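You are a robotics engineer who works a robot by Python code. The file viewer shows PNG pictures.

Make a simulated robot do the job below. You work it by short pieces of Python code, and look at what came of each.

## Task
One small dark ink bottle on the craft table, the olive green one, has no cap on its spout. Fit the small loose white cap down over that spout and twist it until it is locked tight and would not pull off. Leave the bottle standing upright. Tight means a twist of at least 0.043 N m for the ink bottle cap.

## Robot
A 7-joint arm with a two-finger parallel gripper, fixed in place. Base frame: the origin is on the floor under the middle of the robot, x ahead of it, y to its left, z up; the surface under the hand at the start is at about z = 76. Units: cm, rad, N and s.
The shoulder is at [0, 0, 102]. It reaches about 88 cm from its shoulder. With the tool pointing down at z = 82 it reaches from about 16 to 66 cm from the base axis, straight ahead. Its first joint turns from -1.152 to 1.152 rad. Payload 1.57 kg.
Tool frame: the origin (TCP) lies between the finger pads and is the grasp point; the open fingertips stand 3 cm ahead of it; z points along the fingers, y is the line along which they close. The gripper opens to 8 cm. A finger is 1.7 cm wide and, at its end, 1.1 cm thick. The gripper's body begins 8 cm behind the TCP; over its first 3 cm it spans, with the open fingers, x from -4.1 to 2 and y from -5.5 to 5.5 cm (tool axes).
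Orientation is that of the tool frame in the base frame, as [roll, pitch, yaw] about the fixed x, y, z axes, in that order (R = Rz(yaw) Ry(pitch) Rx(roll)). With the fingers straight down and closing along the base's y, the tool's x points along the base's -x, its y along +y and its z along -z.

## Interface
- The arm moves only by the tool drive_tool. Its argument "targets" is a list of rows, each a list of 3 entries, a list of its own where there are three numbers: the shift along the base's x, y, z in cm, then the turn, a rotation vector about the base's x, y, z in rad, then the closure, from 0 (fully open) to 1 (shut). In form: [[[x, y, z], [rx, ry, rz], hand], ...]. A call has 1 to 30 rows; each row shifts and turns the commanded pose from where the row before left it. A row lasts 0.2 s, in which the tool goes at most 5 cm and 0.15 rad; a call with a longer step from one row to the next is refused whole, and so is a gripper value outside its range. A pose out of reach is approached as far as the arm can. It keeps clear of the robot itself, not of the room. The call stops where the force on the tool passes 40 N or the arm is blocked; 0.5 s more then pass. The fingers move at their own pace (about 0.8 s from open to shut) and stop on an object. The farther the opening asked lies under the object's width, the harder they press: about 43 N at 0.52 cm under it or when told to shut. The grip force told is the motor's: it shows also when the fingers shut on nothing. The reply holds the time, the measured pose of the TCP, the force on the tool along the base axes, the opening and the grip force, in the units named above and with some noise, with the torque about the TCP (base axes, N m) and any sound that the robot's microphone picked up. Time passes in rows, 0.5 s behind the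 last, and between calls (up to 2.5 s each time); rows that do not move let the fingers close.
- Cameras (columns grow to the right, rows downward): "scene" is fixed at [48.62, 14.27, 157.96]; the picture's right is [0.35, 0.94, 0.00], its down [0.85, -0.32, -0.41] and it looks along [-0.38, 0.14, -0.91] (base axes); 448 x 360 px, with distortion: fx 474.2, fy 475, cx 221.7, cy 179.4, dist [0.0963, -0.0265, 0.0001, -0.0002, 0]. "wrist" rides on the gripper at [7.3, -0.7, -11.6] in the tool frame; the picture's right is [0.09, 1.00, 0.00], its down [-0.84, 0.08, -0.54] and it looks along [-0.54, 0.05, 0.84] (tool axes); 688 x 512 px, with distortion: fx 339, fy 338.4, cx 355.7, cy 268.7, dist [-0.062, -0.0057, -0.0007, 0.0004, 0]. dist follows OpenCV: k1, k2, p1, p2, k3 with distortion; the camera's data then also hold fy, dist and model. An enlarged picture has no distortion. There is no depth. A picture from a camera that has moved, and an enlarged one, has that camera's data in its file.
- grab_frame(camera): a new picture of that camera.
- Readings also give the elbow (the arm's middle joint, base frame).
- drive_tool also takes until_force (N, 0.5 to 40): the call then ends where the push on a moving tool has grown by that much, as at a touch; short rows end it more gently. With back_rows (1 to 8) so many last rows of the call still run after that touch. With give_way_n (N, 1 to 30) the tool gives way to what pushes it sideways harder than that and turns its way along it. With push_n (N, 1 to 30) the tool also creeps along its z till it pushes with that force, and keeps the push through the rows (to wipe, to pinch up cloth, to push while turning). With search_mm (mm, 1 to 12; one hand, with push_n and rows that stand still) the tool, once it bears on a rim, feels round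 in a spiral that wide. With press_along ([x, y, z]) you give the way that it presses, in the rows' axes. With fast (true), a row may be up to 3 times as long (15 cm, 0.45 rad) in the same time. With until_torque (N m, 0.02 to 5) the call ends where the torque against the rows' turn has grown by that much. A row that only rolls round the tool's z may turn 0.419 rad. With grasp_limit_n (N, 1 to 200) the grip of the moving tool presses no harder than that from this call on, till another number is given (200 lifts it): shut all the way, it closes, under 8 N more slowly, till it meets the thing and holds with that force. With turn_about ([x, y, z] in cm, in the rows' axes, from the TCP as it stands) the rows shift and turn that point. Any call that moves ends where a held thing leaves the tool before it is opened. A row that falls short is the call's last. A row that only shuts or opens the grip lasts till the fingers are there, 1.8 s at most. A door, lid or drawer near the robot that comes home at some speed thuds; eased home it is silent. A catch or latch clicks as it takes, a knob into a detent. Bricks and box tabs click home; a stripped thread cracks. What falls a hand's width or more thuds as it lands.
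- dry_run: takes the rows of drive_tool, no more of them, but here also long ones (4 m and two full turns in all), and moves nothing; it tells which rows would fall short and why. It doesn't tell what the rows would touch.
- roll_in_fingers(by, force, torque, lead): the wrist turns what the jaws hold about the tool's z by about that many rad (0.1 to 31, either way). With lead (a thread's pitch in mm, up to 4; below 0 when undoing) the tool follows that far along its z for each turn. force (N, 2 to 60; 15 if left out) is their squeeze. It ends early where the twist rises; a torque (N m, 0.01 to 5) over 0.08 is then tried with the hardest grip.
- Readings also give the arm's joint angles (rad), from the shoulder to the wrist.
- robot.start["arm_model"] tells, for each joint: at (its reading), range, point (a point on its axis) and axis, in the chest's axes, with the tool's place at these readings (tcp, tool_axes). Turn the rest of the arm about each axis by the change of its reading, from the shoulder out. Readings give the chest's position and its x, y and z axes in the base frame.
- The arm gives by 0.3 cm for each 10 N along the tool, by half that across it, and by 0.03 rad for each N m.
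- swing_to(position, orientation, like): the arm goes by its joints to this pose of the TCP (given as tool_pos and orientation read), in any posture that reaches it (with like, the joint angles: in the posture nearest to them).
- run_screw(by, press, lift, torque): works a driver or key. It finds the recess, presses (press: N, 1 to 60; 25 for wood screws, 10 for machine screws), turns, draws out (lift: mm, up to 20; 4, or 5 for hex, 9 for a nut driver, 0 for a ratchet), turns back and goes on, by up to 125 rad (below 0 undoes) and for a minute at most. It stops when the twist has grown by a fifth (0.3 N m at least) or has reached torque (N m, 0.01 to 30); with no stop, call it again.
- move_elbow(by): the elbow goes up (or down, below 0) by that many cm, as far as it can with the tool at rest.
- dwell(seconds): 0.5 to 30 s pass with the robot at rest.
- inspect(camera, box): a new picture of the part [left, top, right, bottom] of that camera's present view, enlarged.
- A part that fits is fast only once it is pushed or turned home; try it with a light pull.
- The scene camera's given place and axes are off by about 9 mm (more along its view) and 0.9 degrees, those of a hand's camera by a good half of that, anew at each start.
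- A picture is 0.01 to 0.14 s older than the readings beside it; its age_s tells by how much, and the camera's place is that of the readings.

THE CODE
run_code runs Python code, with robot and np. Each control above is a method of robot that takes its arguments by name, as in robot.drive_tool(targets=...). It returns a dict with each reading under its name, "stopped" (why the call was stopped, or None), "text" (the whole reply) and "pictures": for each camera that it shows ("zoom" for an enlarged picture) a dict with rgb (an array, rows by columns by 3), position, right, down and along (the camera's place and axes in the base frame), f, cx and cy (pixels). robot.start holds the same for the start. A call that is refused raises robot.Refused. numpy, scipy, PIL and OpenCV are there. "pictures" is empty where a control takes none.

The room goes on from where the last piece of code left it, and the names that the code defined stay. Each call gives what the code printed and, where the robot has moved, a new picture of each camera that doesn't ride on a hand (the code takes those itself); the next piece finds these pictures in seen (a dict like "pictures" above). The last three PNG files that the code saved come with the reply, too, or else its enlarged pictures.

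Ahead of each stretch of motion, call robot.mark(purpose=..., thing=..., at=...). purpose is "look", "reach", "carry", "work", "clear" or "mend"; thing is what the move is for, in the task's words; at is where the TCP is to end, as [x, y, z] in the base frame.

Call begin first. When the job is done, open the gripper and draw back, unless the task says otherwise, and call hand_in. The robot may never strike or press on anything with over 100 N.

Request:
begin()

```text
The code runs in /workdir/runs/start0.
clock: 0.0
tool_pos: [30.0, 37.78, 111.1]
orientation: [3.141, 0.0, 3.141]
wrist_force: [0.0, 0.0, 0.6]
wrist_torque: [-0.02, -0.02, 0.02]
finger_gap: 8.02
gripper_force: 0.0
joint angles: [-0.901, 0.436, 0.049, 1.204, 0.0, 1.452, 0.901]
elbow: [11.97, 14.22, 133.75]
chest position: [0.11, -0.06, 101.97]
chest axes: [[1.0, 0.0, 0.0], [0.0, 1.0, 0.0], [0.0, 0.0, 1.0]]
at 0 s; pictures: scene
```

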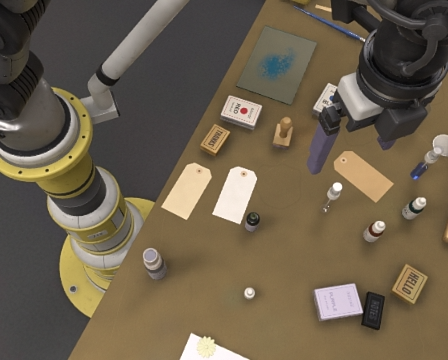

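```python
from PIL import Image
print(robot.start.keys())
print(robot.start['arm_model'])
def save(p,name,scale=1):
    im=Image.fromarray(np.asarray(p['rgb']).astype(np.uint8))
    if scale!=1: im=im.resize((int(im.width*scale),int(im.height*scale)),Image.LANCZOS)
    im.save(name)
s0=robot.grab_frame(camera='scene')['pictures']['scene']
save(s0,'s0.png',2.5)
w0=robot.grab_frame(camera='wrist')['pictures']['wrist']
save(w0,'w0.png',1.5)
print({k:v for k,v in w0.items() if k!='rgb'})
r=robot.inspect(camera='scene',box=[200,195,320,315])
z0=r['pictures']['zoom'];print(r['text'])
save(z0,'z0.png',1.5)
print({k:v for k,v in z0.items() if k!='rgb'})
```

```text
dict_keys(['stopped', 'text', 'clock', 'tool_pos', 'orientation', 'wrist_force', 'wrist_torque', 'finger_gap', 'gripper_force', 'joint angles', 'elbow', 'chest position', 'chest axes', 'pictures', 'arm_model'])
{'at': [-0.90007, 0.43651, 0.04869, 1.20375, -0.00017, 1.45246, 0.90007], 'range': [[-1.11701, 1.11701], [-1.46608, 2.05949], [-0.45379, 1.65806], [0.03491, 2.56563], [-2.86234, 2.86234], [-2.00713, 2.00713], [-3.00197, 3.00197]], 'point': [[0.0, 0.0, -11.8], [0.0, 0.0, 0.0], [4.86, 6.12, 16.75], [11.79, 14.86, 31.76], [17.74, 22.35, 33.51], [29.93, 37.71, 31.18], [29.93, 37.71, 24.58]], 'axis': [[0.0, 0.0, -1.0], [-0.7834, 0.6216, 0.0], [-0.7834, 0.6216, 0.0], [-0.7834, 0.6216, 0.0], [0.6172, 0.7779, -0.1179], [-0.7834, 0.6216, -0.0002], [0.0002, -0.0001, -1.0]], 'slides': [False, False, False, False, False, False, False], 'tcp': [29.93, 37.71, 9.08], 'tool_axes': [[-1.0, 0.0, -0.0002], [0.0, 1.0, -0.0001], [0.0002, -0.0001, -1.0]]}
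{'position': array([ 22.66,  36.79, 122.73]), 'right': array([-0.0926,  0.9956, -0.0017]), 'down': array([0.8365, 0.0787, 0.5423]), 'along': array([ 0.54  ,  0.0489, -0.8403]), 'f': 339.0, 'cx': 355.7, 'cy': 268.7, 'fy': 338.4, 'dist': array([-0.062 , -0.0057, -0.0007,  0.0004,  0.    ]), 'model': 'radial', 'age_s': 0.028}
3.02 times; it has an f, cx and cy of its own
{'position': array([ 48.62,  14.27, 157.96]), 'right': array([0.3503, 0.9366, 0.    ]), 'down': array([ 0.8545, -0.3196, -0.4095]), 'along': array([-0.3835,  0.1435, -0.9123]), 'f': 1431.1, 'cx': 108.9, 'cy': -47.0, 'age_s': 0.027}
at 0 s; pictures: s0.png, w0.png, z0.png
```

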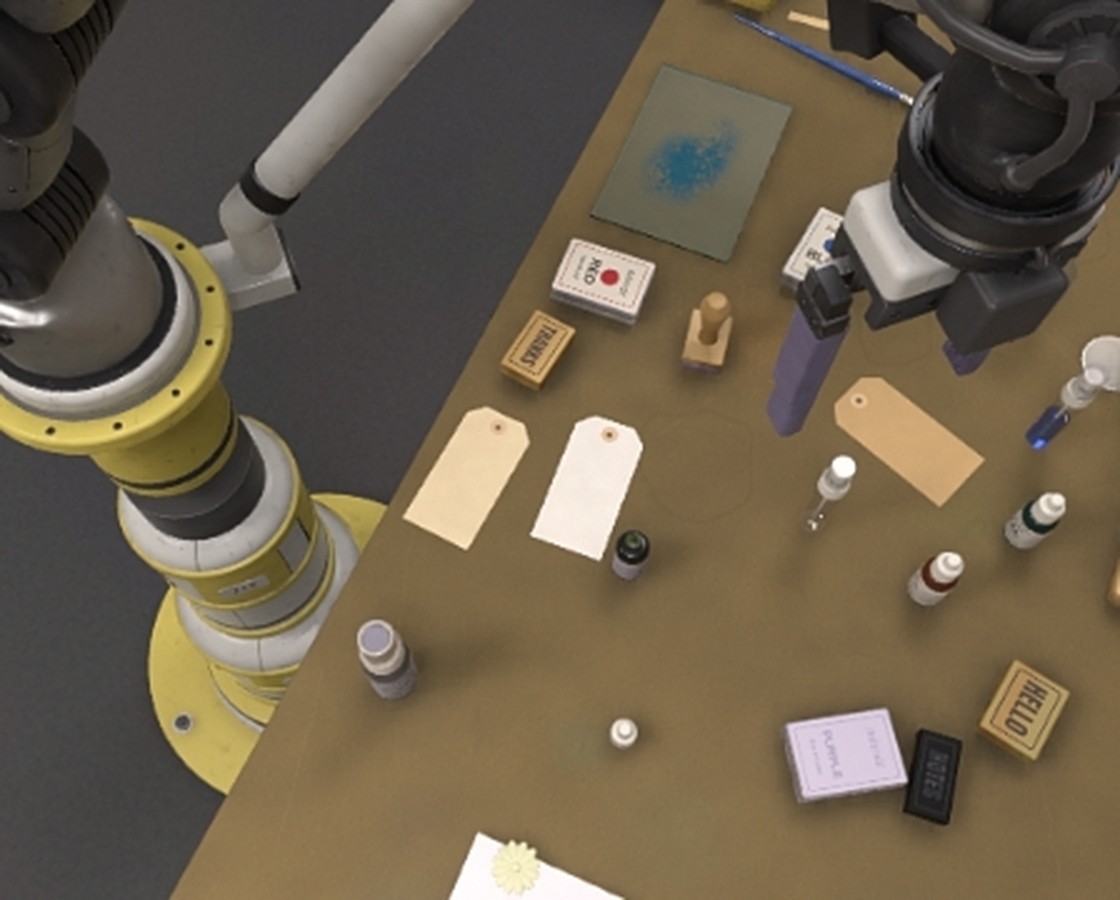

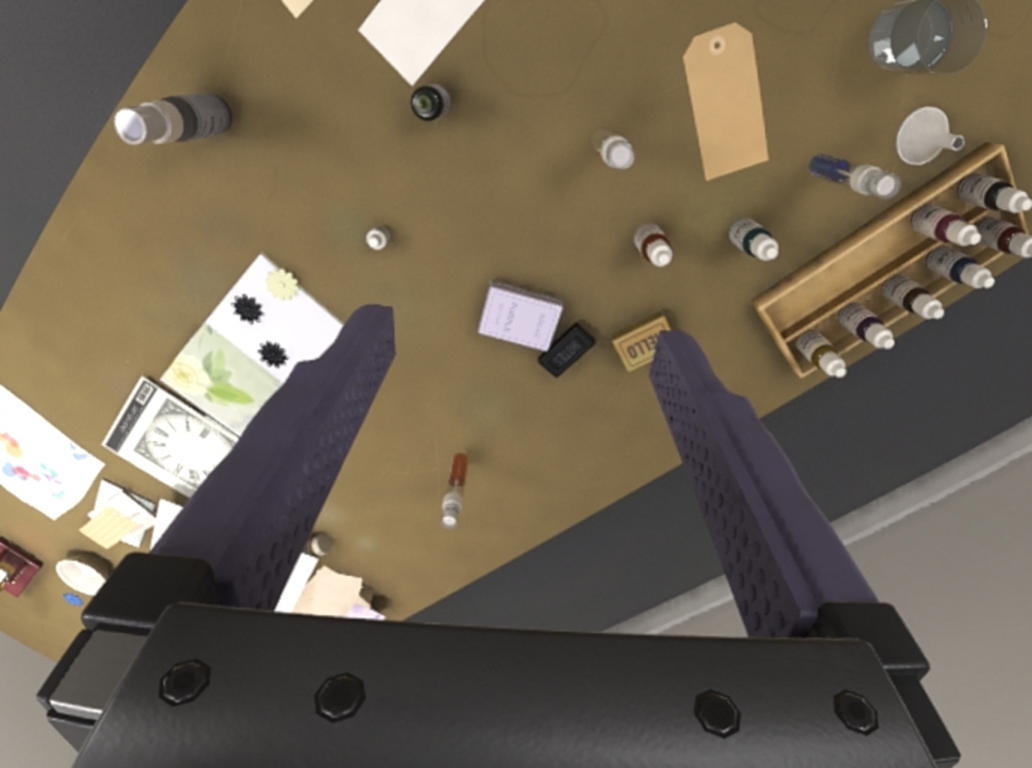

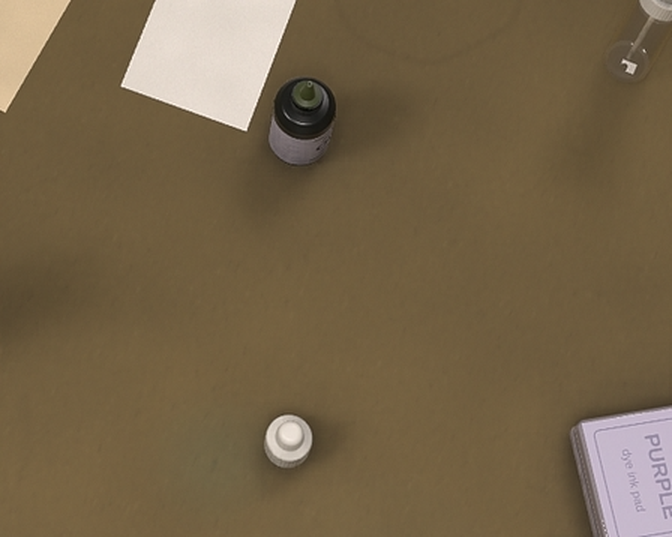

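```python
import cv2
def zoom(cam,box):
    r=robot.inspect(camera=cam,box=box); return r['pictures']['zoom']
def info(p): return {k:v for k,v in p.items() if k!='rgb'}
zb=zoom('scene',[222,197,282,245]); zc=zoom('scene',[220,269,280,317]); zo=zoom('scene',[360,190,435,250])
wb=zoom('wrist',[245,38,330,102]); wc=zoom('wrist',[210,127,295,191]); wo=zoom('wrist',[415,120,530,206])
def mont(ps,name,scale=1):
    ims=[np.asarray(p['rgb']).astype(np.uint8) for p in ps]
    h=max(i.shape[0] for i in ims)
    ims=[np.pad(i,((0,h-i.shape[0]),(0,0),(0,0))) for i in ims]
    save({'rgb':np.hstack(ims)},name,scale)
    print([i.shape for i in ims])
mont([zb,zc,zo],'a.png',1.4); mont([wb,wc],'b.png');mont([wo],'c.png')
for p in (zb,zc,zo,wb,wc,wo): print(p['f'],p['cx'],p['cy'])
```

```text
[(358, 448, 3), (358, 448, 3), (358, 448, 3)]
[(510, 688, 3), (510, 688, 3)]
[(510, 688, 3)]
3549.0 -2.5 -131.3
3558.6 12.5 -666.4
2862.2 -822.0 -63.0
2436.7 852.7 1728.8
2571.8 1141.9 1103.1
1907.4 -329.1 863.9
at 0 s; pictures: a.png, b.png, c.png
```

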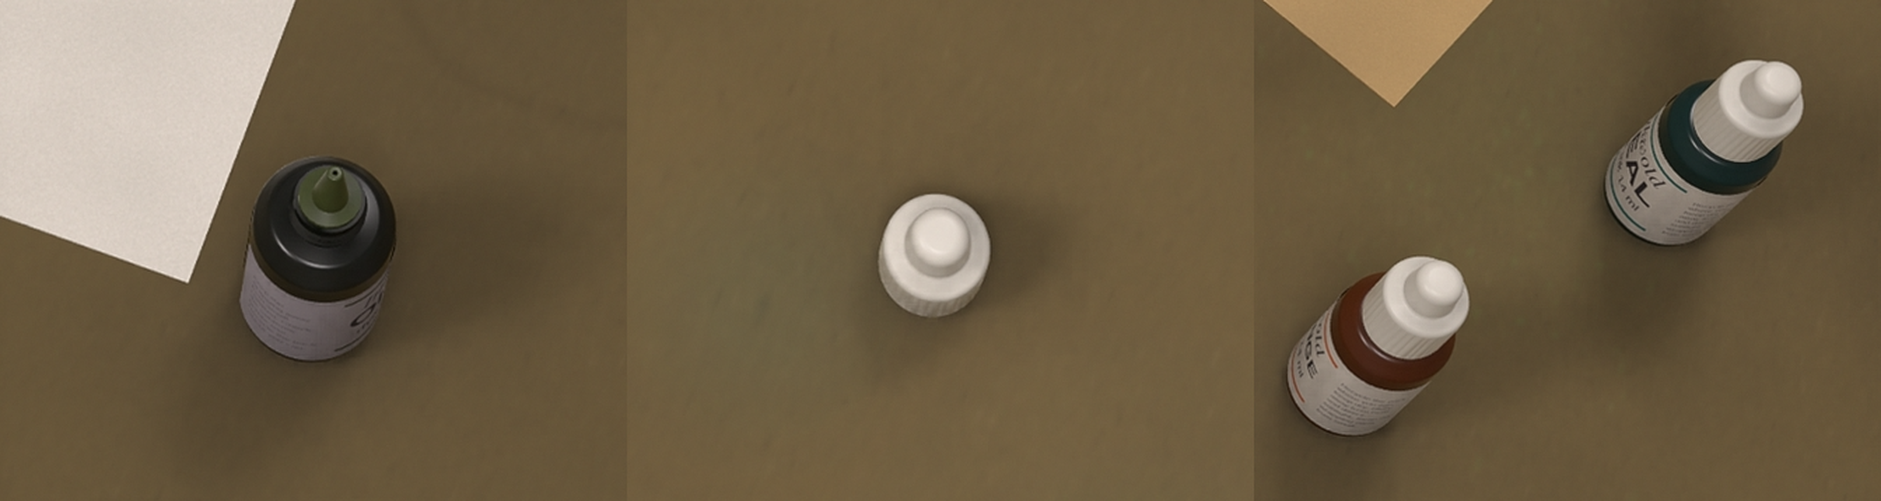

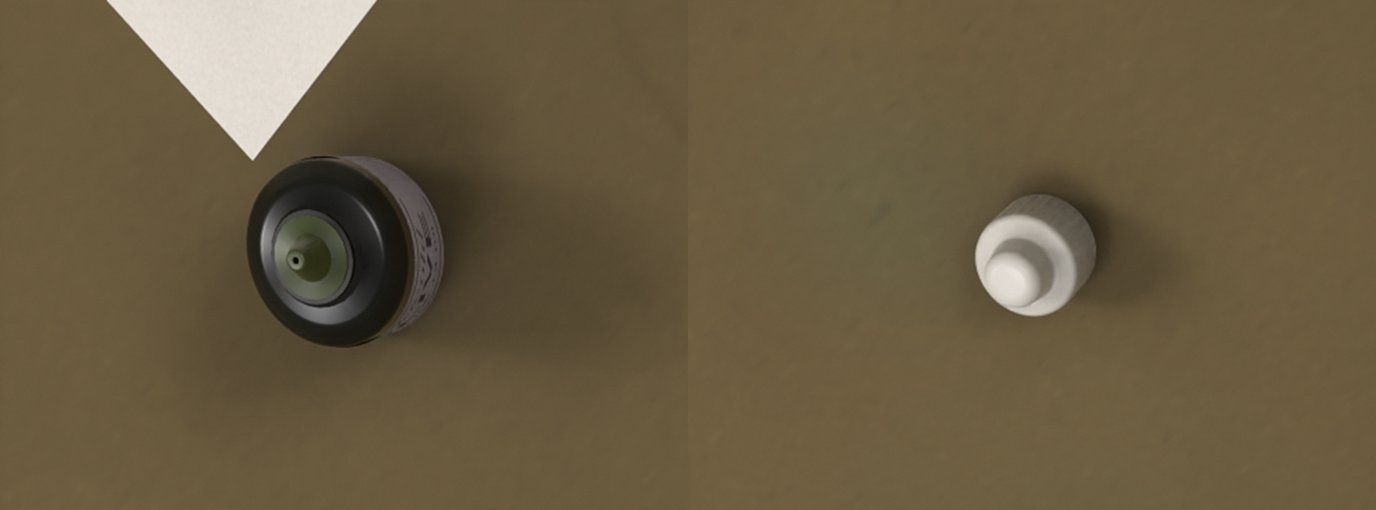

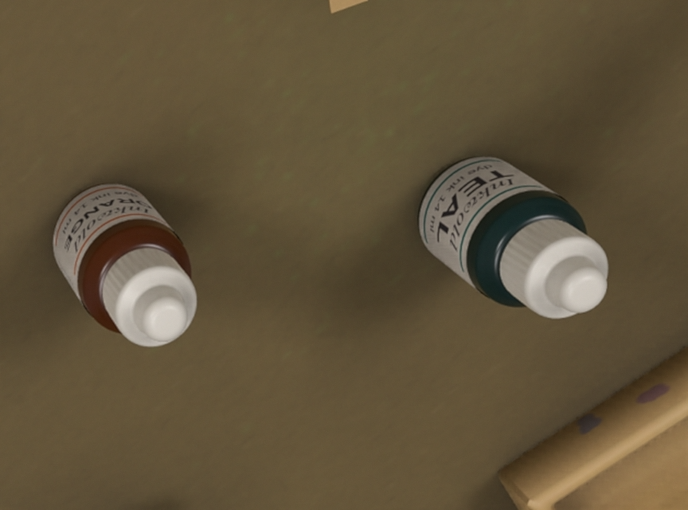

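```python
def ray(p,u,v):
    if 'dist' in p and p.get('dist') is not None:
        K=np.array([[p['f'],0,p['cx']],[0,p['fy'],p['cy']],[0,0,1]])
        x,y=cv2.undistortPoints(np.array([[[u,v]]],float),K,np.array(p['dist']))[0,0]
    else:
        x=(u-p['cx'])/p['f'];y=(v-p['cy'])/p['f']
    d=x*np.array(p['right'])+y*np.array(p['down'])+np.array(p['along'])
    return np.array(p['position']),d/np.linalg.norm(d)
def tri(*rs):
    A=np.zeros((3,3));b=np.zeros(3)
    for o,d in rs:
        M=np.eye(3)-np.outer(d,d);A+=M;b+=M@o
    X=np.linalg.solve(A,b)
    return X,[float(np.linalg.norm(np.cross(X-o,d))) for o,d in rs]
def onz(r,z):
    o,d=r;return o+d*(z-o[2])/d[2]
def proj(p,X):
    v=np.asarray(X,float)-p['position']
    x=v@p['right']/(v@p['along']);y=v@p['down']/(v@p['along'])
    if p.get('dist') is not None:
        k1,k2,p1,p2,k3=p['dist'];r2=x*x+y*y;s=1+k1*r2+k2*r2*r2
        x,y=x*s+2*p1*x*y+p2*(r2+2*x*x),y*s+p1*(r2+2*y*y)+2*p2*x*y
        return np.stack([p['f']*x+p['cx'],p['fy']*y+p['cy']],-1)
    return np.stack([p['f']*x+p['cx'],p['f']*y+p['cy']],-1)
np.set_printoptions(precision=3,suppress=True)
pairs={'spout':((zb,334/1.4,173/1.4),(wb,296,260)),
'cap':((zc,313/1.4,234/1.4),(wc,322,282)),
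'tag':((zb,188/1.4,282/1.4),(wb,253,160)),
'tag2':((zo,140/1.4,106/1.4),(wo,332,13)),
'orange':((zo,187/1.4,280/1.4),(wo,165,322)),
'teal':((zo,527/1.4,80/1.4),(wo,587,291))}
for k,(a,b) in pairs.items(): print(k,tri(ray(*a),ray(*b)), onz(ray(*a),76), onz(ray(*b),76))
```

```text
spout (array([24.658, 29.014, 82.425]), [0.043122696054467474, 0.04312269605447101]) [22.655 30.299 76.   ] [24.94  27.739 76.   ]
cap (array([35.826, 24.027, 78.669]), [0.013410915318833462, 0.013410915318835433]) [35.404 24.366 76.   ] [36.614 23.244 76.   ]
tag (array([23.634, 27.134, 76.101]), [0.0322757899776563, 0.032275789977652916]) [23.629 27.17  76.   ] [23.612 27.091 76.   ]
tag2 (array([28.455, 52.218, 75.872]), [0.10134445117388452, 0.10134445117389466]) [28.463 52.053 76.   ] [28.475 52.277 76.   ]
orange (array([33.778, 48.1  , 82.872]), [0.08758759211264122, 0.08758759211263142]) [32.397 51.097 76.   ] [35.736 50.151 76.   ]
teal (array([32.359, 56.691, 82.738]), [0.13715907294576435, 0.13715907294576424]) [30.9  60.32 76.  ] [34.03  60.222 76.   ]
at 0 s; pictures: none, as the robot has not moved
```

```python
from scipy.spatial.transform import Rotation as Rot
for i in range(3):
    r=robot.grab_frame(camera='wrist'); p=r['pictures']['wrist']; print(r['text'], [k for k in r], p['position'],p['along'],p['right'])
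feat={'spout':np.array([24.658,29.014,82.425]),
'tagA':np.array([23.63,27.13,76.05]),
'tagB':onz(ray(w0,360/1.5,30/1.5),76.05),
'tagC':onz(ray(w0,296/1.5,17/1.5),76.05),
'tagD':onz(ray(w0,706/1.5,180/1.5),76.05),
'tagE':onz(ray(w0,768/1.5,159/1.5),76.05),
'paper':onz(ray(w0,262/1.5,254/1.5),76.05),
'cap':np.array([35.826,24.027,78.669])}
print(feat)
print('tall',tri(ray(w0,130/1.5,124/1.5),ray(s0,377/2.5,637/2.5)),'mister',tri(ray(w0,620/1.5,154/1.5),ray(s0,843/2.5,466/2.5)))
def snap(cam,names=None,hw=None):
    full=robot.grab_frame(camera=cam)['pictures'][cam]
    H,W=full['rgb'].shape[:2]
    hw=hw or W/12; hh=hw*H/W
    out={'full':full,'z':{}}
    for k in (names or feat):
        X=feat[k]
        v=X-full['position']
        if v@full['along']/np.linalg.norm(v)<0.55: continue
        u,v=proj(full,X)
        if not(6<u<W-6 and 6<v<H-6): continue
        l=np.clip(u-hw,0,W-2*hw);t=np.clip(v-hh,0,H-2*hh)
        out['z'][k]=zoom(cam,[int(l),int(t),int(l+2*hw),int(t+2*hh)])
    return out
def sheet(sn,name,R=100,sc=1.5):
    ims=[]
    for k,p in sn['z'].items():
        u,v=np.round(proj(p,feat[k])).astype(int)
        im=np.pad(np.asarray(p['rgb']).astype(np.uint8),((400,400),(400,400),(0,0)))[v+400-R:v+400+R,u+400-R:u+400+R].copy()
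        im=cv2.resize(im,None,fx=sc,fy=sc,interpolation=cv2.INTER_CUBIC)
        cv2.putText(im,k,(5,15),0,0.5,(255,0,0),1)
        if k in sn.get('uv',{}):
            q=(np.array(sn['uv'][k])-[u-R,v-R]+.5)*sc-.5
            cv2.drawMarker(im,tuple(int(round(x)) for x in q),(255,0,0),cv2.MARKER_CROSS,12,1)
        ims.append(im)
    while len(ims)%4: ims.append(ims[0]*0)
    Image.fromarray(np.vstack([np.hstack(ims[i:i+4]) for i in range(0,len(ims),4)])).save(name)
SW0=snap('wrist');SS0=snap('scene')
sheet(SW0,'a.png');sheet(SS0,'b.png')
print(robot.dry_run(targets=[[[5.83,-13.75,-25],[0,0,3.14],0.5],[[0,0,-6.7],[0,0,0],0.5],[[0,0,8],[0,0,0],0.8],[[-11.17,5,0],[0,0,0.55],0.8],[[0,0,-4],[0,0,0],0.8],[[0,0,0],[0,0,-2.8],0.8],[[0,0,0],[0,0,-2.8],0.8]])['text'])
```

```text
taken ['stopped', 'text', 'taken', 'pictures'] [ 22.66  36.79 122.73] [ 0.54   0.049 -0.84 ] [-0.093  0.996 -0.002]
taken ['stopped', 'text', 'taken', 'pictures'] [ 22.66  36.79 122.73] [ 0.54   0.049 -0.84 ] [-0.093  0.996 -0.002]
taken ['stopped', 'text', 'taken', 'pictures'] [ 22.66  36.79 122.73] [ 0.54   0.049 -0.84 ] [-0.093  0.996 -0.002]
{'spout': array([24.658, 29.014, 82.425]), 'tagA': array([23.63, 27.13, 76.05]), 'tagB': array([20.009, 23.108, 76.05 ]), 'tagC': array([19.372, 18.168, 76.05 ]), 'tagD': array([28.4  , 52.204, 76.05 ]), 'tagE': array([26.109, 57.097, 76.05 ]), 'paper': array([38.445, 12.564, 76.05 ]), 'cap': array([35.826, 24.027, 78.669])}
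tall (array([26.623, 10.796, 87.101]), [0.21466519827003072, 0.21466519827003383]) mister (array([26.207, 42.831, 86.106]), [0.05902299309763463, 0.0590229930976413])
every row is in reach
at 0 s; pictures: scene, a.png, b.png
```

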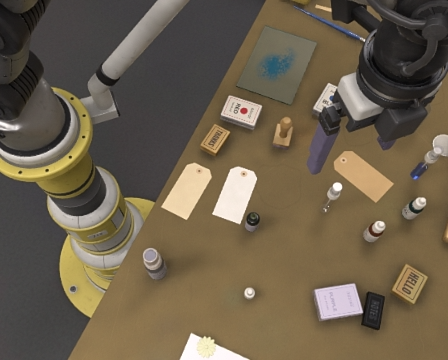

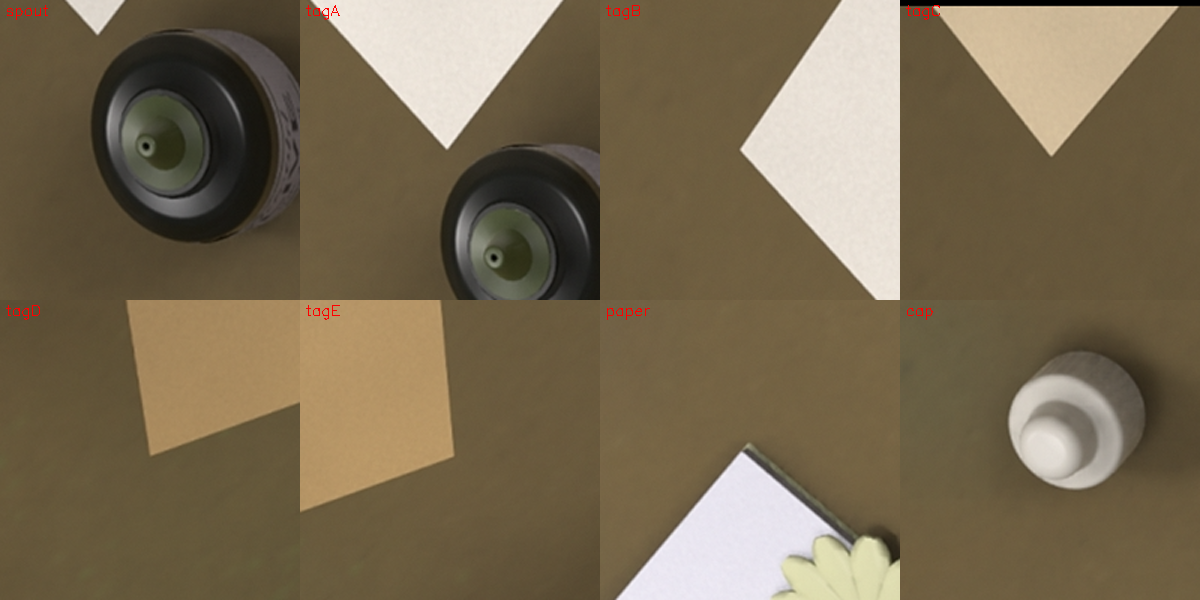

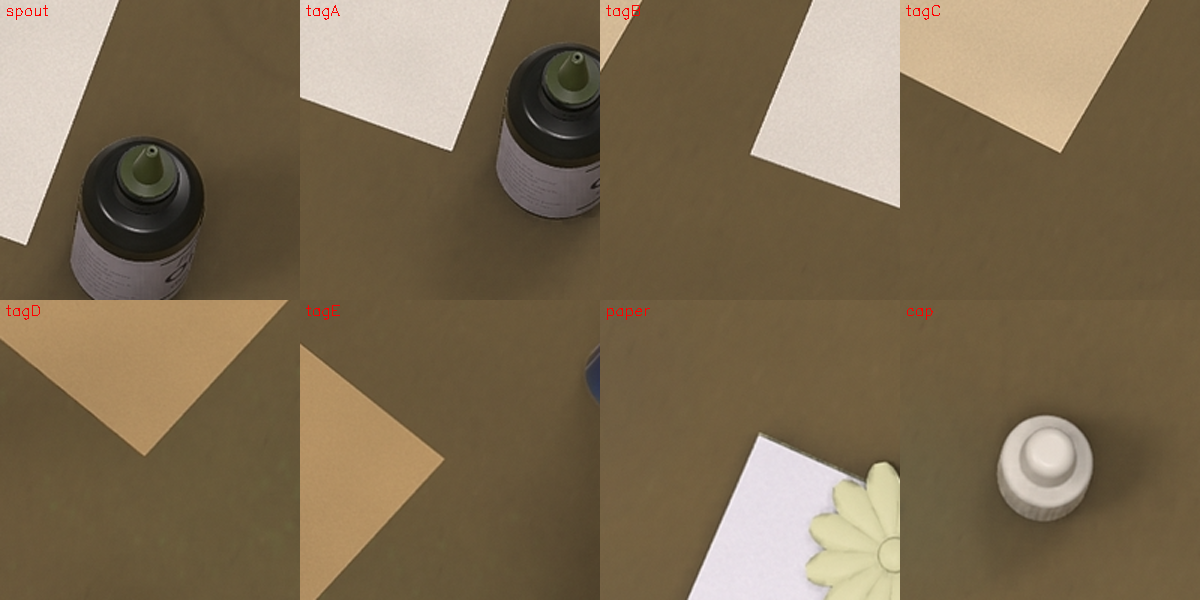

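```python
R0=Rot.from_euler('xyz',[np.pi,0,np.pi])
last=robot.start
def show(r):
    print({k:r.get(k) for k in ['stopped','clock','tool_pos','orientation','wrist_force','wrist_torque','finger_gap','gripper_force','joint angles']})
def drive(rows,**kw):
    global last
    rows=[[[float(x) for x in a],[float(x) for x in b],float(c)] for a,b,c in rows]
    last=robot.drive_tool(targets=rows,**kw); print(last['text']); return last
robot.mark(purpose='reach',thing='small loose white cap',at=[35.83,24.03,79.5])
D=np.array([35.83,24.03,84.5])-np.array(last['tool_pos'])
N=22
s=np.linspace(0,1,N+1)
sxy=1-(1-s)**1.5
P=np.stack([D[0]*sxy,D[1]*sxy,D[2]*s],1)
rows=[[P[i+1]-P[i],[0,0,np.pi/N],0.5*max(0,(i+1-11)/11)] for i in range(N)]
r1=drive(rows[:11])
SW1=snap('wrist');SW1['r']=r1
r2=drive(rows[11:])
SW2=snap('wrist');SW2['r']=r2
SW0['r']=robot.start
sheet(SW1,'a.png');sheet(SW2,'b.png',R=200,sc=.75);mont([SW1['full'],SW2['full']],'c.png')
```

```text
clock: 2.8
tool_pos: [33.59, 28.7, 97.72]
orientation: [-3.141, -0.001, -1.566]
wrist_force: [0.1, -0.1, -0.2]
wrist_torque: [0.01, 0.04, -0.01]
finger_gap: 8.02
gripper_force: 0.0
joint angles: [-0.709, 0.312, 0.278, 1.559, -0.002, 0.993, -0.867]
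elbow: [13.68, 12.03, 133.27]
joints allow a turn about the tool's z of: [3.84, -2.094]
chest position: [0.11, -0.06, 101.97]
chest axes: [[1.0, 0.0, 0.0], [0.0, 1.0, 0.0], [0.0, 0.0, 1.0]]
clock: 5.4
tool_pos: [35.66, 23.89, 84.42]
orientation: [3.138, 0.001, 0.001]
wrist_force: [-0.3, -0.3, -0.2]
wrist_torque: [0.01, 0.0, 0.02]
finger_gap: 4.01
gripper_force: 0.0
joint angles: [-0.592, 0.424, 0.461, 1.63, -0.005, 0.63, -2.548]
elbow: [19.74, 13.26, 128.33]
joints allow a turn about the tool's z of: [5.411, -0.349]
chest position: [0.11, -0.06, 101.97]
chest axes: [[1.0, 0.0, 0.0], [0.0, 1.0, 0.0], [0.0, 0.0, 1.0]]
[(512, 688, 3), (512, 688, 3)]
at 5 s; pictures: scene, a.png, b.png, c.png
```

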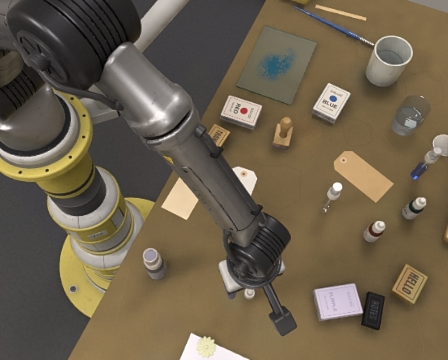

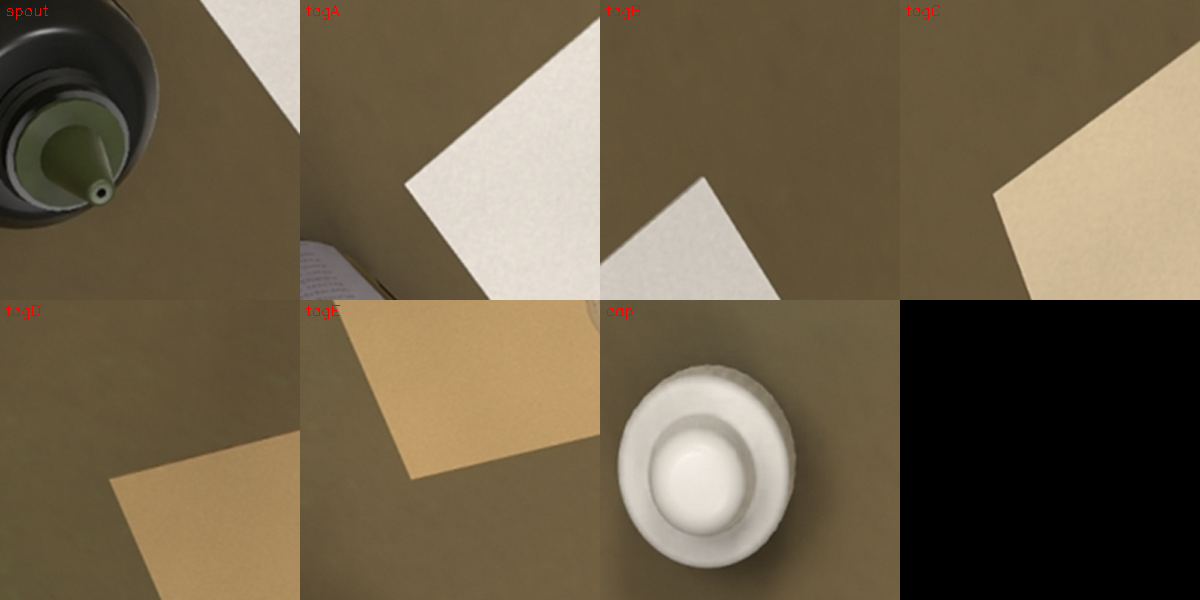

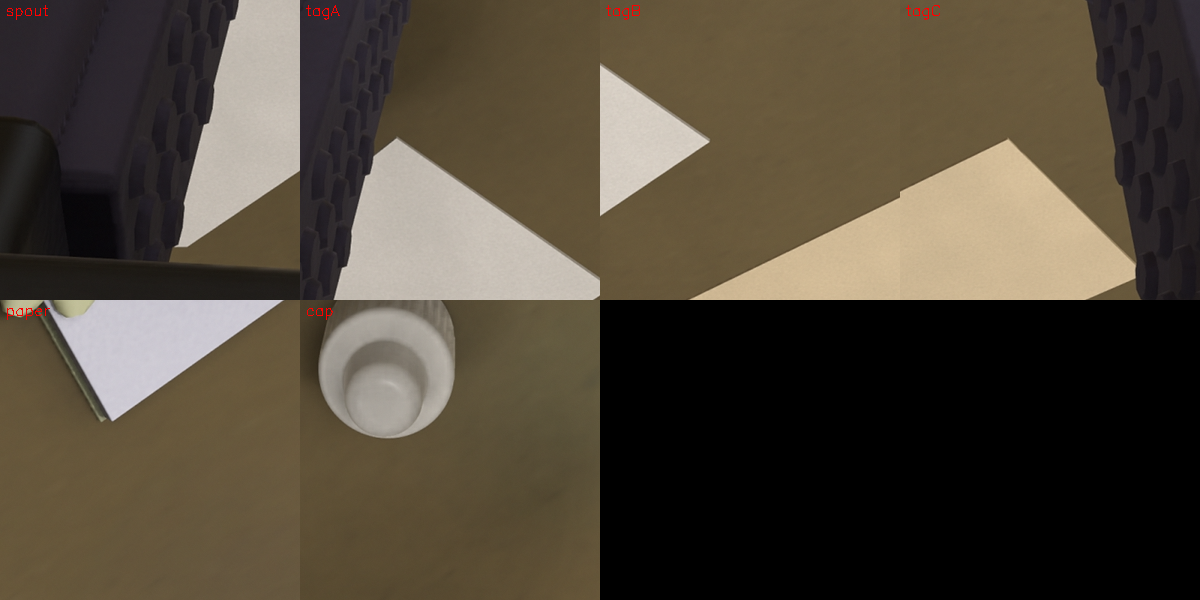

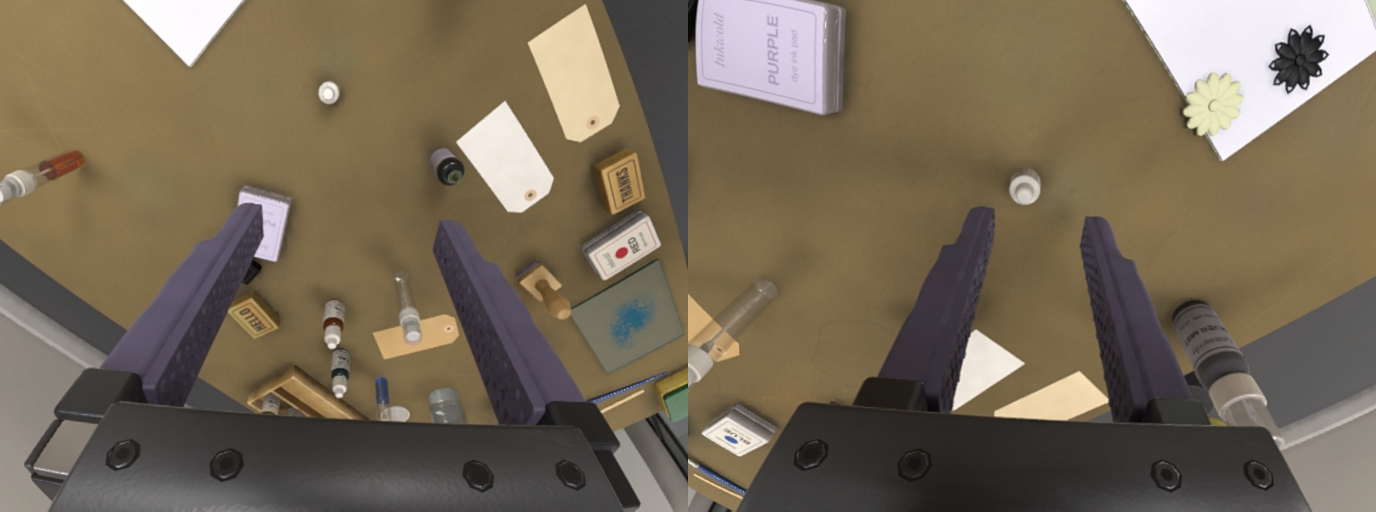

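```python
from scipy.optimize import least_squares
def setuv(sn,d,R=100,sc=1.5):
    sn['uv']={}
    for k,q in d.items():
        p=sn['z'][k];c=np.round(proj(p,feat[k]))
        q=np.array(q,float)%300
        sn['uv'][k]=(q+.5)/sc-.5+c-R
setuv(SW0,dict(spout=(146,146),tagA=(447,149),tagB=(740,150),tagC=(1051,156),tagD=(150,456),tagE=(454,456),paper=(743,450),cap=(1048,450)))
setuv(SS0,dict(spout=(151,151),tagA=(452,151),tagB=(750,154),tagC=(1060,153),tagD=(144,456),tagE=(445,459),paper=(759,435),cap=(1050,449)))
setuv(SW1,dict(spout=(101,192),tagA=(404,184),tagB=(703,177),tagC=(993,194),tagD=(109,480),tagE=(411,480),cap=(696,484)))
setuv(SW2,dict(tagA=(397,139),tagB=(709,142),tagC=(1008,140),paper=(112,421),cap=(382,403)),200,.75)
def camR(p):
    M=np.stack([p['right'],p['down'],p['along']],1);U,_,V=np.linalg.svd(M);return U@V
def corr(p,c):
    M=camR(p);M2=M@Rot.from_rotvec(c[3:6]).as_matrix()
    q=dict(p);q['position']=np.array(p['position'])+M@c[:3]
    q['right'],q['down'],q['along']=M2.T
    return q
for sn in (SW0,SW1,SW2):
    r=sn['r'];Rt=Rot.from_euler('xyz',r['orientation']).as_matrix()
    for p in [sn['full']]+list(sn['z'].values())[-1:]:
        print(p['position'],Rt.T@(p['position']-np.array(r['tool_pos'])),Rt.T@p['along'])
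names=list(feat)
views=[(SW0,0),(SW1,0),(SW2,0),(SS0,1)]
def resid(x,verbose=False):
    cs=[x[:6],x[6:12]];X=dict(zip(names,x[12:].reshape(-1,3)));out=[]
    for sn,ci in views:
        for k,uv in sn['uv'].items():
            p=sn['z'][k];e=(proj(corr(p,cs[ci]),X[k])-uv)
            if verbose: print(ci,k,e)
            out+=list(e/(3 if k=='cap' else 1.5))
    out+=list(x[:3]/.5)+list(x[3:6]/.01)+list(x[6:9]/1)+list(x[9:12]/.016)
    return np.array(out)
x0=np.concatenate([np.zeros(12)]+[feat[k] for k in names])
sol=least_squares(resid,x0);resid(sol.x,True)
sd=np.sqrt(np.diag(np.linalg.inv(sol.jac.T@sol.jac)))
print(sol.x[:12],sd[:12]);
for i,k in enumerate(names): print(k,sol.x[12+3*i:15+3*i],sd[12+3*i:15+3*i])
cw=sol.x[:6];cs=sol.x[6:12]
f2=zoom('wrist',[270,150,450,284]);save(f2,'a.png',1.5)
c2=zoom('wrist',[280,143,394,228]);save(c2,'b.png',1.5)
```

```text
[ 22.66  36.79 122.73] [  7.339  -0.987 -11.631] [-0.54   0.049  0.84 ]
[ 22.66  36.79 122.73] [  7.339  -0.987 -11.631] [-0.54   0.049  0.84 ]
[ 34.33  21.41 109.54] [  7.305  -0.712 -11.812] [-0.539  0.051  0.841]
[ 34.33  21.41 109.54] [  7.305  -0.712 -11.812] [-0.539  0.051  0.841]
[43.11 24.55 96.12] [  7.439  -0.61  -11.71 ] [-0.541  0.051  0.84 ]
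[43.11 24.55 96.12] [  7.439  -0.61  -11.71 ] [-0.541  0.051  0.84 ]
0 spout [-0.796 -0.837]
0 tagA [ 1.487 -0.529]
0 tagB [ 3.054 -1.318]
0 tagC [ 3.57  -2.169]
0 tagD [ 0.206 -0.249]
0 tagE [-0.007 -0.23 ]
0 paper [-1.353  1.031]
0 cap [ 1.295 -0.457]
0 spout [-1.013  0.104]
0 tagA [-1.318 -0.253]
0 tagB [-2.136 -1.106]
0 tagC [-2.915 -1.431]
0 tagD [-0.573  0.165]
0 tagE [-0.383  0.101]
0 cap [-0.883 -0.726]
0 tagA [0.931 0.925]
0 tagB [1.746 1.851]
0 tagC [1.673 2.196]
0 paper [-0.906  0.195]
0 cap [0.084 0.552]
1 spout [ 0.389 -0.732]
1 tagA [ 0.109 -0.096]
1 tagB [0.718 0.051]
1 tagC [0.103 0.039]
1 tagD [-0.591 -0.059]
1 tagE [-0.167 -0.08 ]
1 paper [-0.566  0.792]
1 cap [0.342 0.084]
[ 0.147  0.241  0.492  0.009  0.013 -0.019  0.953 -0.504 -0.496 -0.007
 -0.01  -0.02 ] [0.062 0.251 0.378 0.002 0.002 0.004 0.32  0.499 0.446 0.006 0.004 0.004]
spout [24.836 29.287 82.606] [0.046 0.051 0.465]
tagA [23.828 27.385 75.983] [0.05  0.061 0.464]
tagB [20.327 23.22  75.945] [0.063 0.076 0.465]
tagC [19.835 18.421 75.912] [0.073 0.085 0.466]
tagD [28.112 52.508 75.862] [0.093 0.074 0.483]
tagE [25.723 57.426 75.763] [0.113 0.094 0.488]
paper [38.86  13.233 76.151] [0.063 0.086 0.473]
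cap [36.081 24.566 78.384] [0.036 0.038 0.476]
at 5 s; pictures: a.png, b.png
```

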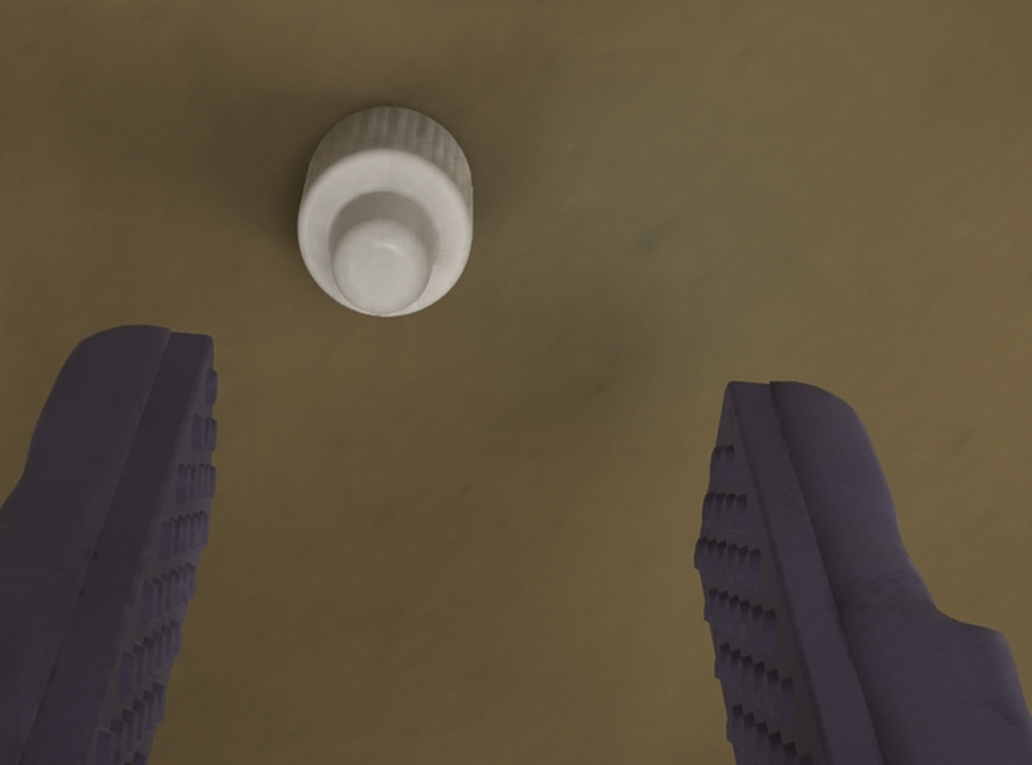

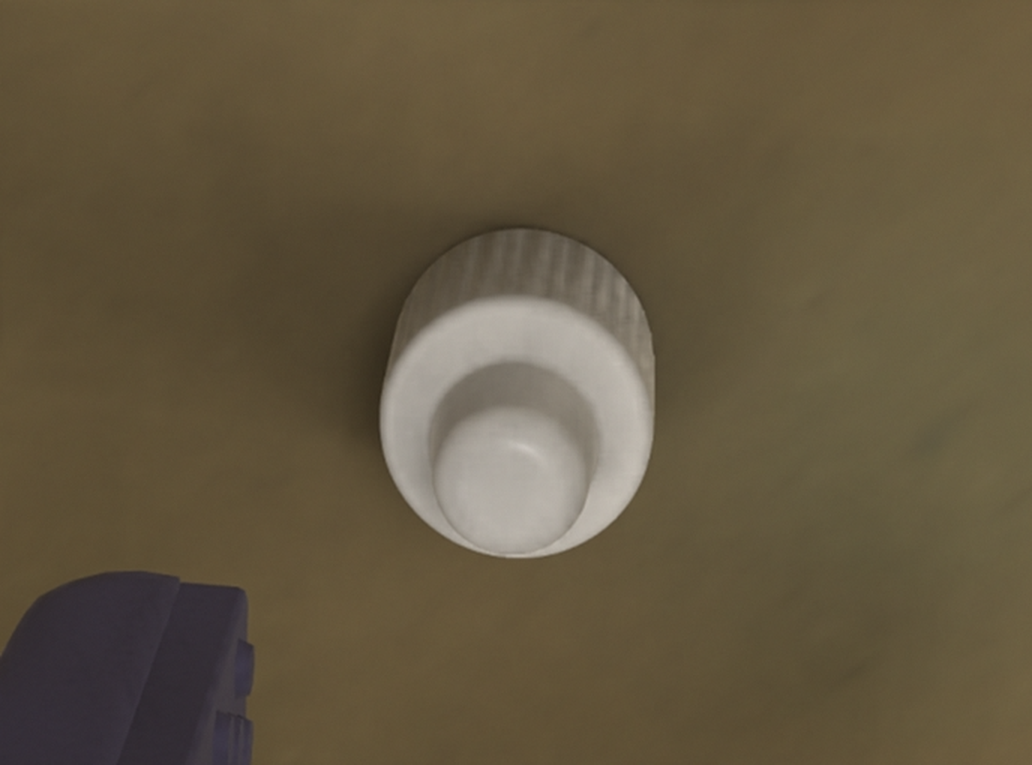

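```python
def still(n=4,sec=0.5):
    out=[]
    for i in range(n):
        r=robot.dwell(seconds=sec);p=robot.grab_frame(camera='wrist')['pictures']['wrist']
        print(r['tool_pos'],r['orientation'],r['wrist_force'],r['wrist_torque'],p['position'],p['along'],r['joint angles'])
        out.append(r)
    return out
o=still(4);print(o[-1]['text'])
CT=np.array([7.3,-0.7,-11.6])
def toolpose(p):
    Rt=camR(p)@Mt.T
    return np.array(p['position'])-Rt@CT,Rt
Mt=Rot.from_matrix([Rot.from_euler('xyz',sn['r']['orientation']).as_matrix().T@camR(sn['full']) for sn in (SW0,SW1,SW2)]).mean().as_matrix()
T,Rt=toolpose(f2);print(T,Rt)
for uv in [(211/1.5,336/1.5),(729/1.5,381/1.5)]:
    for c in (cw,np.zeros(6)):
        o_,d=ray(corr(f2,c),*uv);o_=Rt.T@(o_-T);d=Rt.T@d
        print(o_,o_+d*(3-o_[2])/d[2])
```

```text
[35.65, 23.91, 84.47] [3.138, 0.002, 0.0] [0.0, -0.1, 0.0] [0.04, 0.04, 0.01] [43.01 24.4  95.99] [-0.541 -0.053 -0.84 ] [-0.592, 0.424, 0.461, 1.63, -0.005, 0.63, -2.545]
[35.65, 23.91, 84.47] [3.138, 0.002, 0.0] [0.5, -0.5, 0.3] [0.0, 0.0, -0.01] [43.01 24.39 95.99] [-0.541 -0.053 -0.84 ] [-0.592, 0.424, 0.461, 1.63, -0.005, 0.63, -2.543]
[35.65, 23.91, 84.47] [3.138, 0.004, 0.0] [1.1, 0.4, 0.6] [0.0, -0.02, 0.03] [43.01 24.39 95.99] [-0.541 -0.053 -0.84 ] [-0.592, 0.424, 0.461, 1.63, -0.005, 0.63, -2.543]
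[35.65, 23.91, 84.47] [3.138, 0.004, 0.0] [0.3, 0.0, 0.8] [0.03, 0.02, 0.02] [43.01 24.39 95.99] [-0.541 -0.053 -0.84 ] [-0.592, 0.424, 0.461, 1.63, -0.005, 0.63, -2.543]
clock: 7.4
tool_pos: [35.65, 23.91, 84.47]
orientation: [3.138, 0.004, 0.0]
wrist_force: [0.3, 0.0, 0.8]
mean force: [-0.11, -0.36, 0.46]
wrist_torque: [0.03, 0.02, 0.02]
finger_gap: 4.01
gripper_force: 0.0
joint angles: [-0.592, 0.424, 0.461, 1.63, -0.005, 0.63, -2.543]
elbow: [19.74, 13.26, 128.33]
chest position: [0.11, -0.06, 101.97]
chest axes: [[1.0, 0.0, 0.0], [0.0, 1.0, 0.0], [0.0, 0.0, 1.0]]
[35.787 23.79  84.538] [[ 1.     0.001 -0.002]
 [ 0.001 -1.    -0.005]
 [-0.002  0.005 -1.   ]]
[  6.847  -0.51  -11.317] [ 0.801 -2.041  3.   ]
[  7.3  -0.7 -11.6] [ 1.008 -2.412  3.   ]
[  6.847  -0.51  -11.317] [0.895 2.131 3.   ]
[  7.3  -0.7 -11.6] [1.008 1.861 3.   ]
at 7 s; pictures: scene
```

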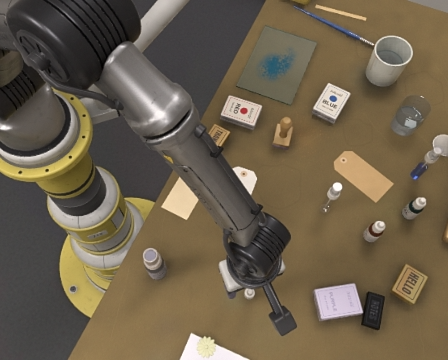

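```python
f2b=zoom('wrist',[270,150,450,284])
g=lambda p:cv2.cvtColor(np.asarray(p['rgb']).astype(np.uint8),cv2.COLOR_RGB2GRAY).astype(np.float32)
print(cv2.phaseCorrelate(g(f2)[40:230,170:350],g(f2b)[40:230,170:350]),f2['cx'],f2b['cx'],f2['cy'],f2b['cy'],f2b['position'])
fl=zoom('wrist',[270,195,330,275]);fr=zoom('wrist',[375,203,435,283])
mont([fl,fr],'a.png',1.5);print(info(fl),info(fr))
fa=zoom('wrist',[200,190,520,430]);
im=np.asarray(fa['rgb']).astype(float);save({'rgb':255*(im/255)**0.6},'b.png',1.8)
```

```text
((1.207520820084227, -1.1660842933659552), 0.8810643447770012) 327.5 327.5 451.8 451.8 [43.01 24.39 95.99]
[(510, 688, 3), (510, 688, 3)]
{'position': array([43.01, 24.39, 95.99]), 'right': array([ 0.089, -0.996,  0.005]), 'down': array([-0.837, -0.072,  0.543]), 'along': array([-0.541, -0.053, -0.84 ]), 'f': 2141.3, 'cx': 697.6, 'cy': 469.1, 'age_s': 0.034} {'position': array([43.01, 24.39, 95.99]), 'right': array([ 0.089, -0.996,  0.005]), 'down': array([-0.837, -0.072,  0.543]), 'along': array([-0.541, -0.053, -0.84 ]), 'f': 2144.4, 'cx': 30.6, 'cy': 418.2, 'age_s': 0.034}
at 7 s; pictures: b.png
```

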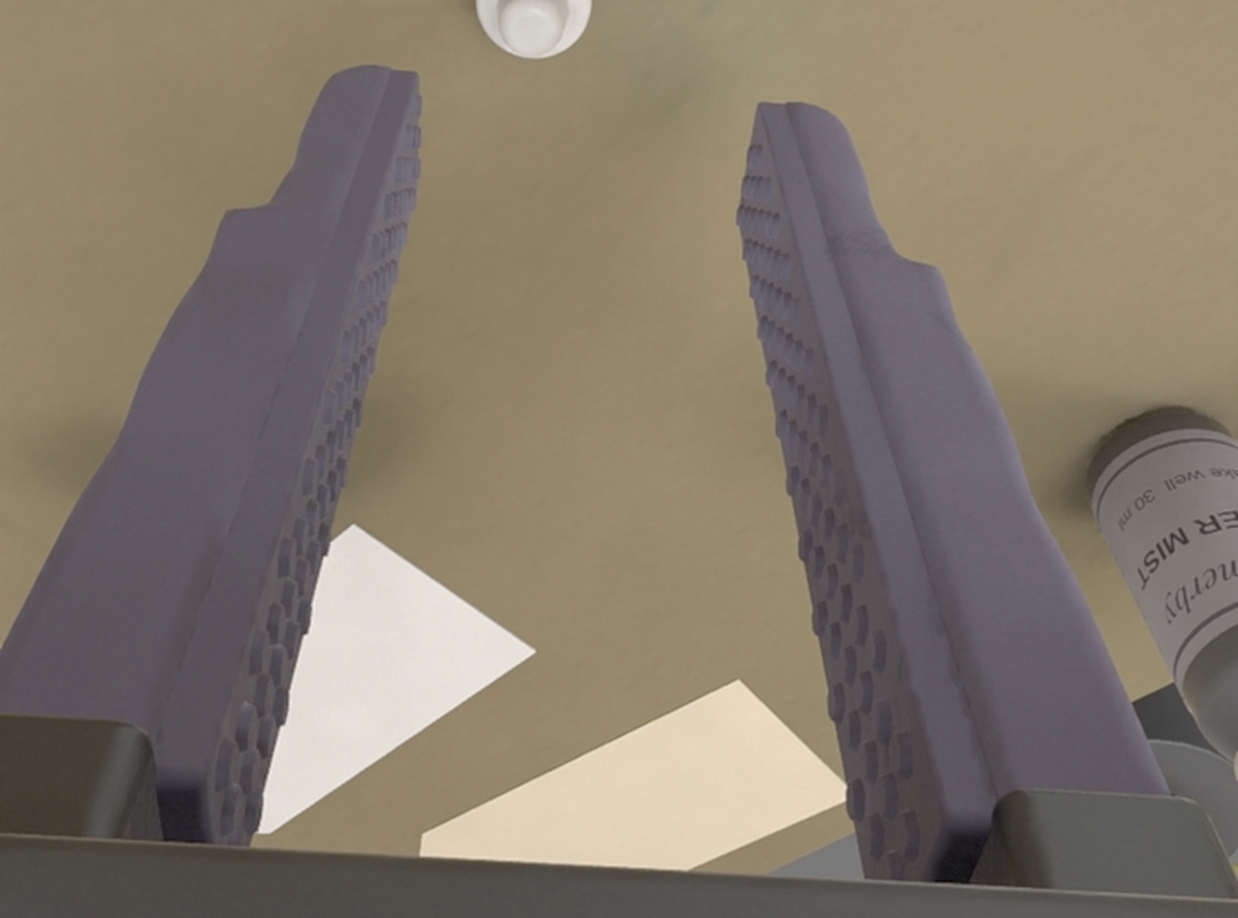

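```python
def intool(p,c):
    q=dict(p);q['position']=CT+Mt@c[:3]
    q['right'],q['down'],q['along']=(Mt@Rot.from_rotvec(c[3:6]).as_matrix()).T
    return q
sc_z=[zoom('wrist',[int(u-40),int(v-30),int(u+40),int(v+30)]) for u,v in [(122.5,453.5),(226,464.5),(478,475),(570,474)]]
ims=[]
for p in sc_z:
    im=np.asarray(p['rgb']).astype(float);ims.append({'rgb':255*(im/255)**0.55})
save({'rgb':np.vstack([np.hstack([ims[0]['rgb'],ims[1]['rgb']]),np.hstack([ims[2]['rgb'],ims[3]['rgb']])])},'screws.png')
save({'rgb':255*(np.hstack([fl['rgb'],fr['rgb']])/255.)**0.6},'fing.png')
AM=robot.start['arm_model']
def fk(q):
    M=np.eye(4)
    for a,pt,ax,qi in zip(AM['at'],AM['point'],AM['axis'],q):
        ax=np.array(ax)/np.linalg.norm(ax);R=Rot.from_rotvec(ax*(qi-a)).as_matrix()
        Tm=np.eye(4);Tm[:3,:3]=R;Tm[:3,3]=np.array(pt)-R@np.array(pt);M=M@Tm
    return M[:3,:3]@np.array(AM['tcp'])+M[:3,3]+[0,0,102],M[:3,:3]@np.array(AM['tool_axes']).T
for sn in (SW0,SW1,SW2): print(fk(sn['r']['joint angles'])[0],sn['r']['tool_pos'],toolpose(sn['full'])[0])
print(toolpose(f2b)[0])
```

```text
[ 29.89   37.738 111.085] [30.0, 37.78, 111.1] [ 29.96   37.47  111.129]
[33.583 28.747 97.779] [33.59, 28.7, 97.72] [33.591 28.683 97.926]
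[35.719 23.929 84.387] [35.66, 23.89, 84.42] [35.787 23.79  84.538]
[35.701 23.653 84.398]
at 7 s; pictures: screws.png, fing.png
```

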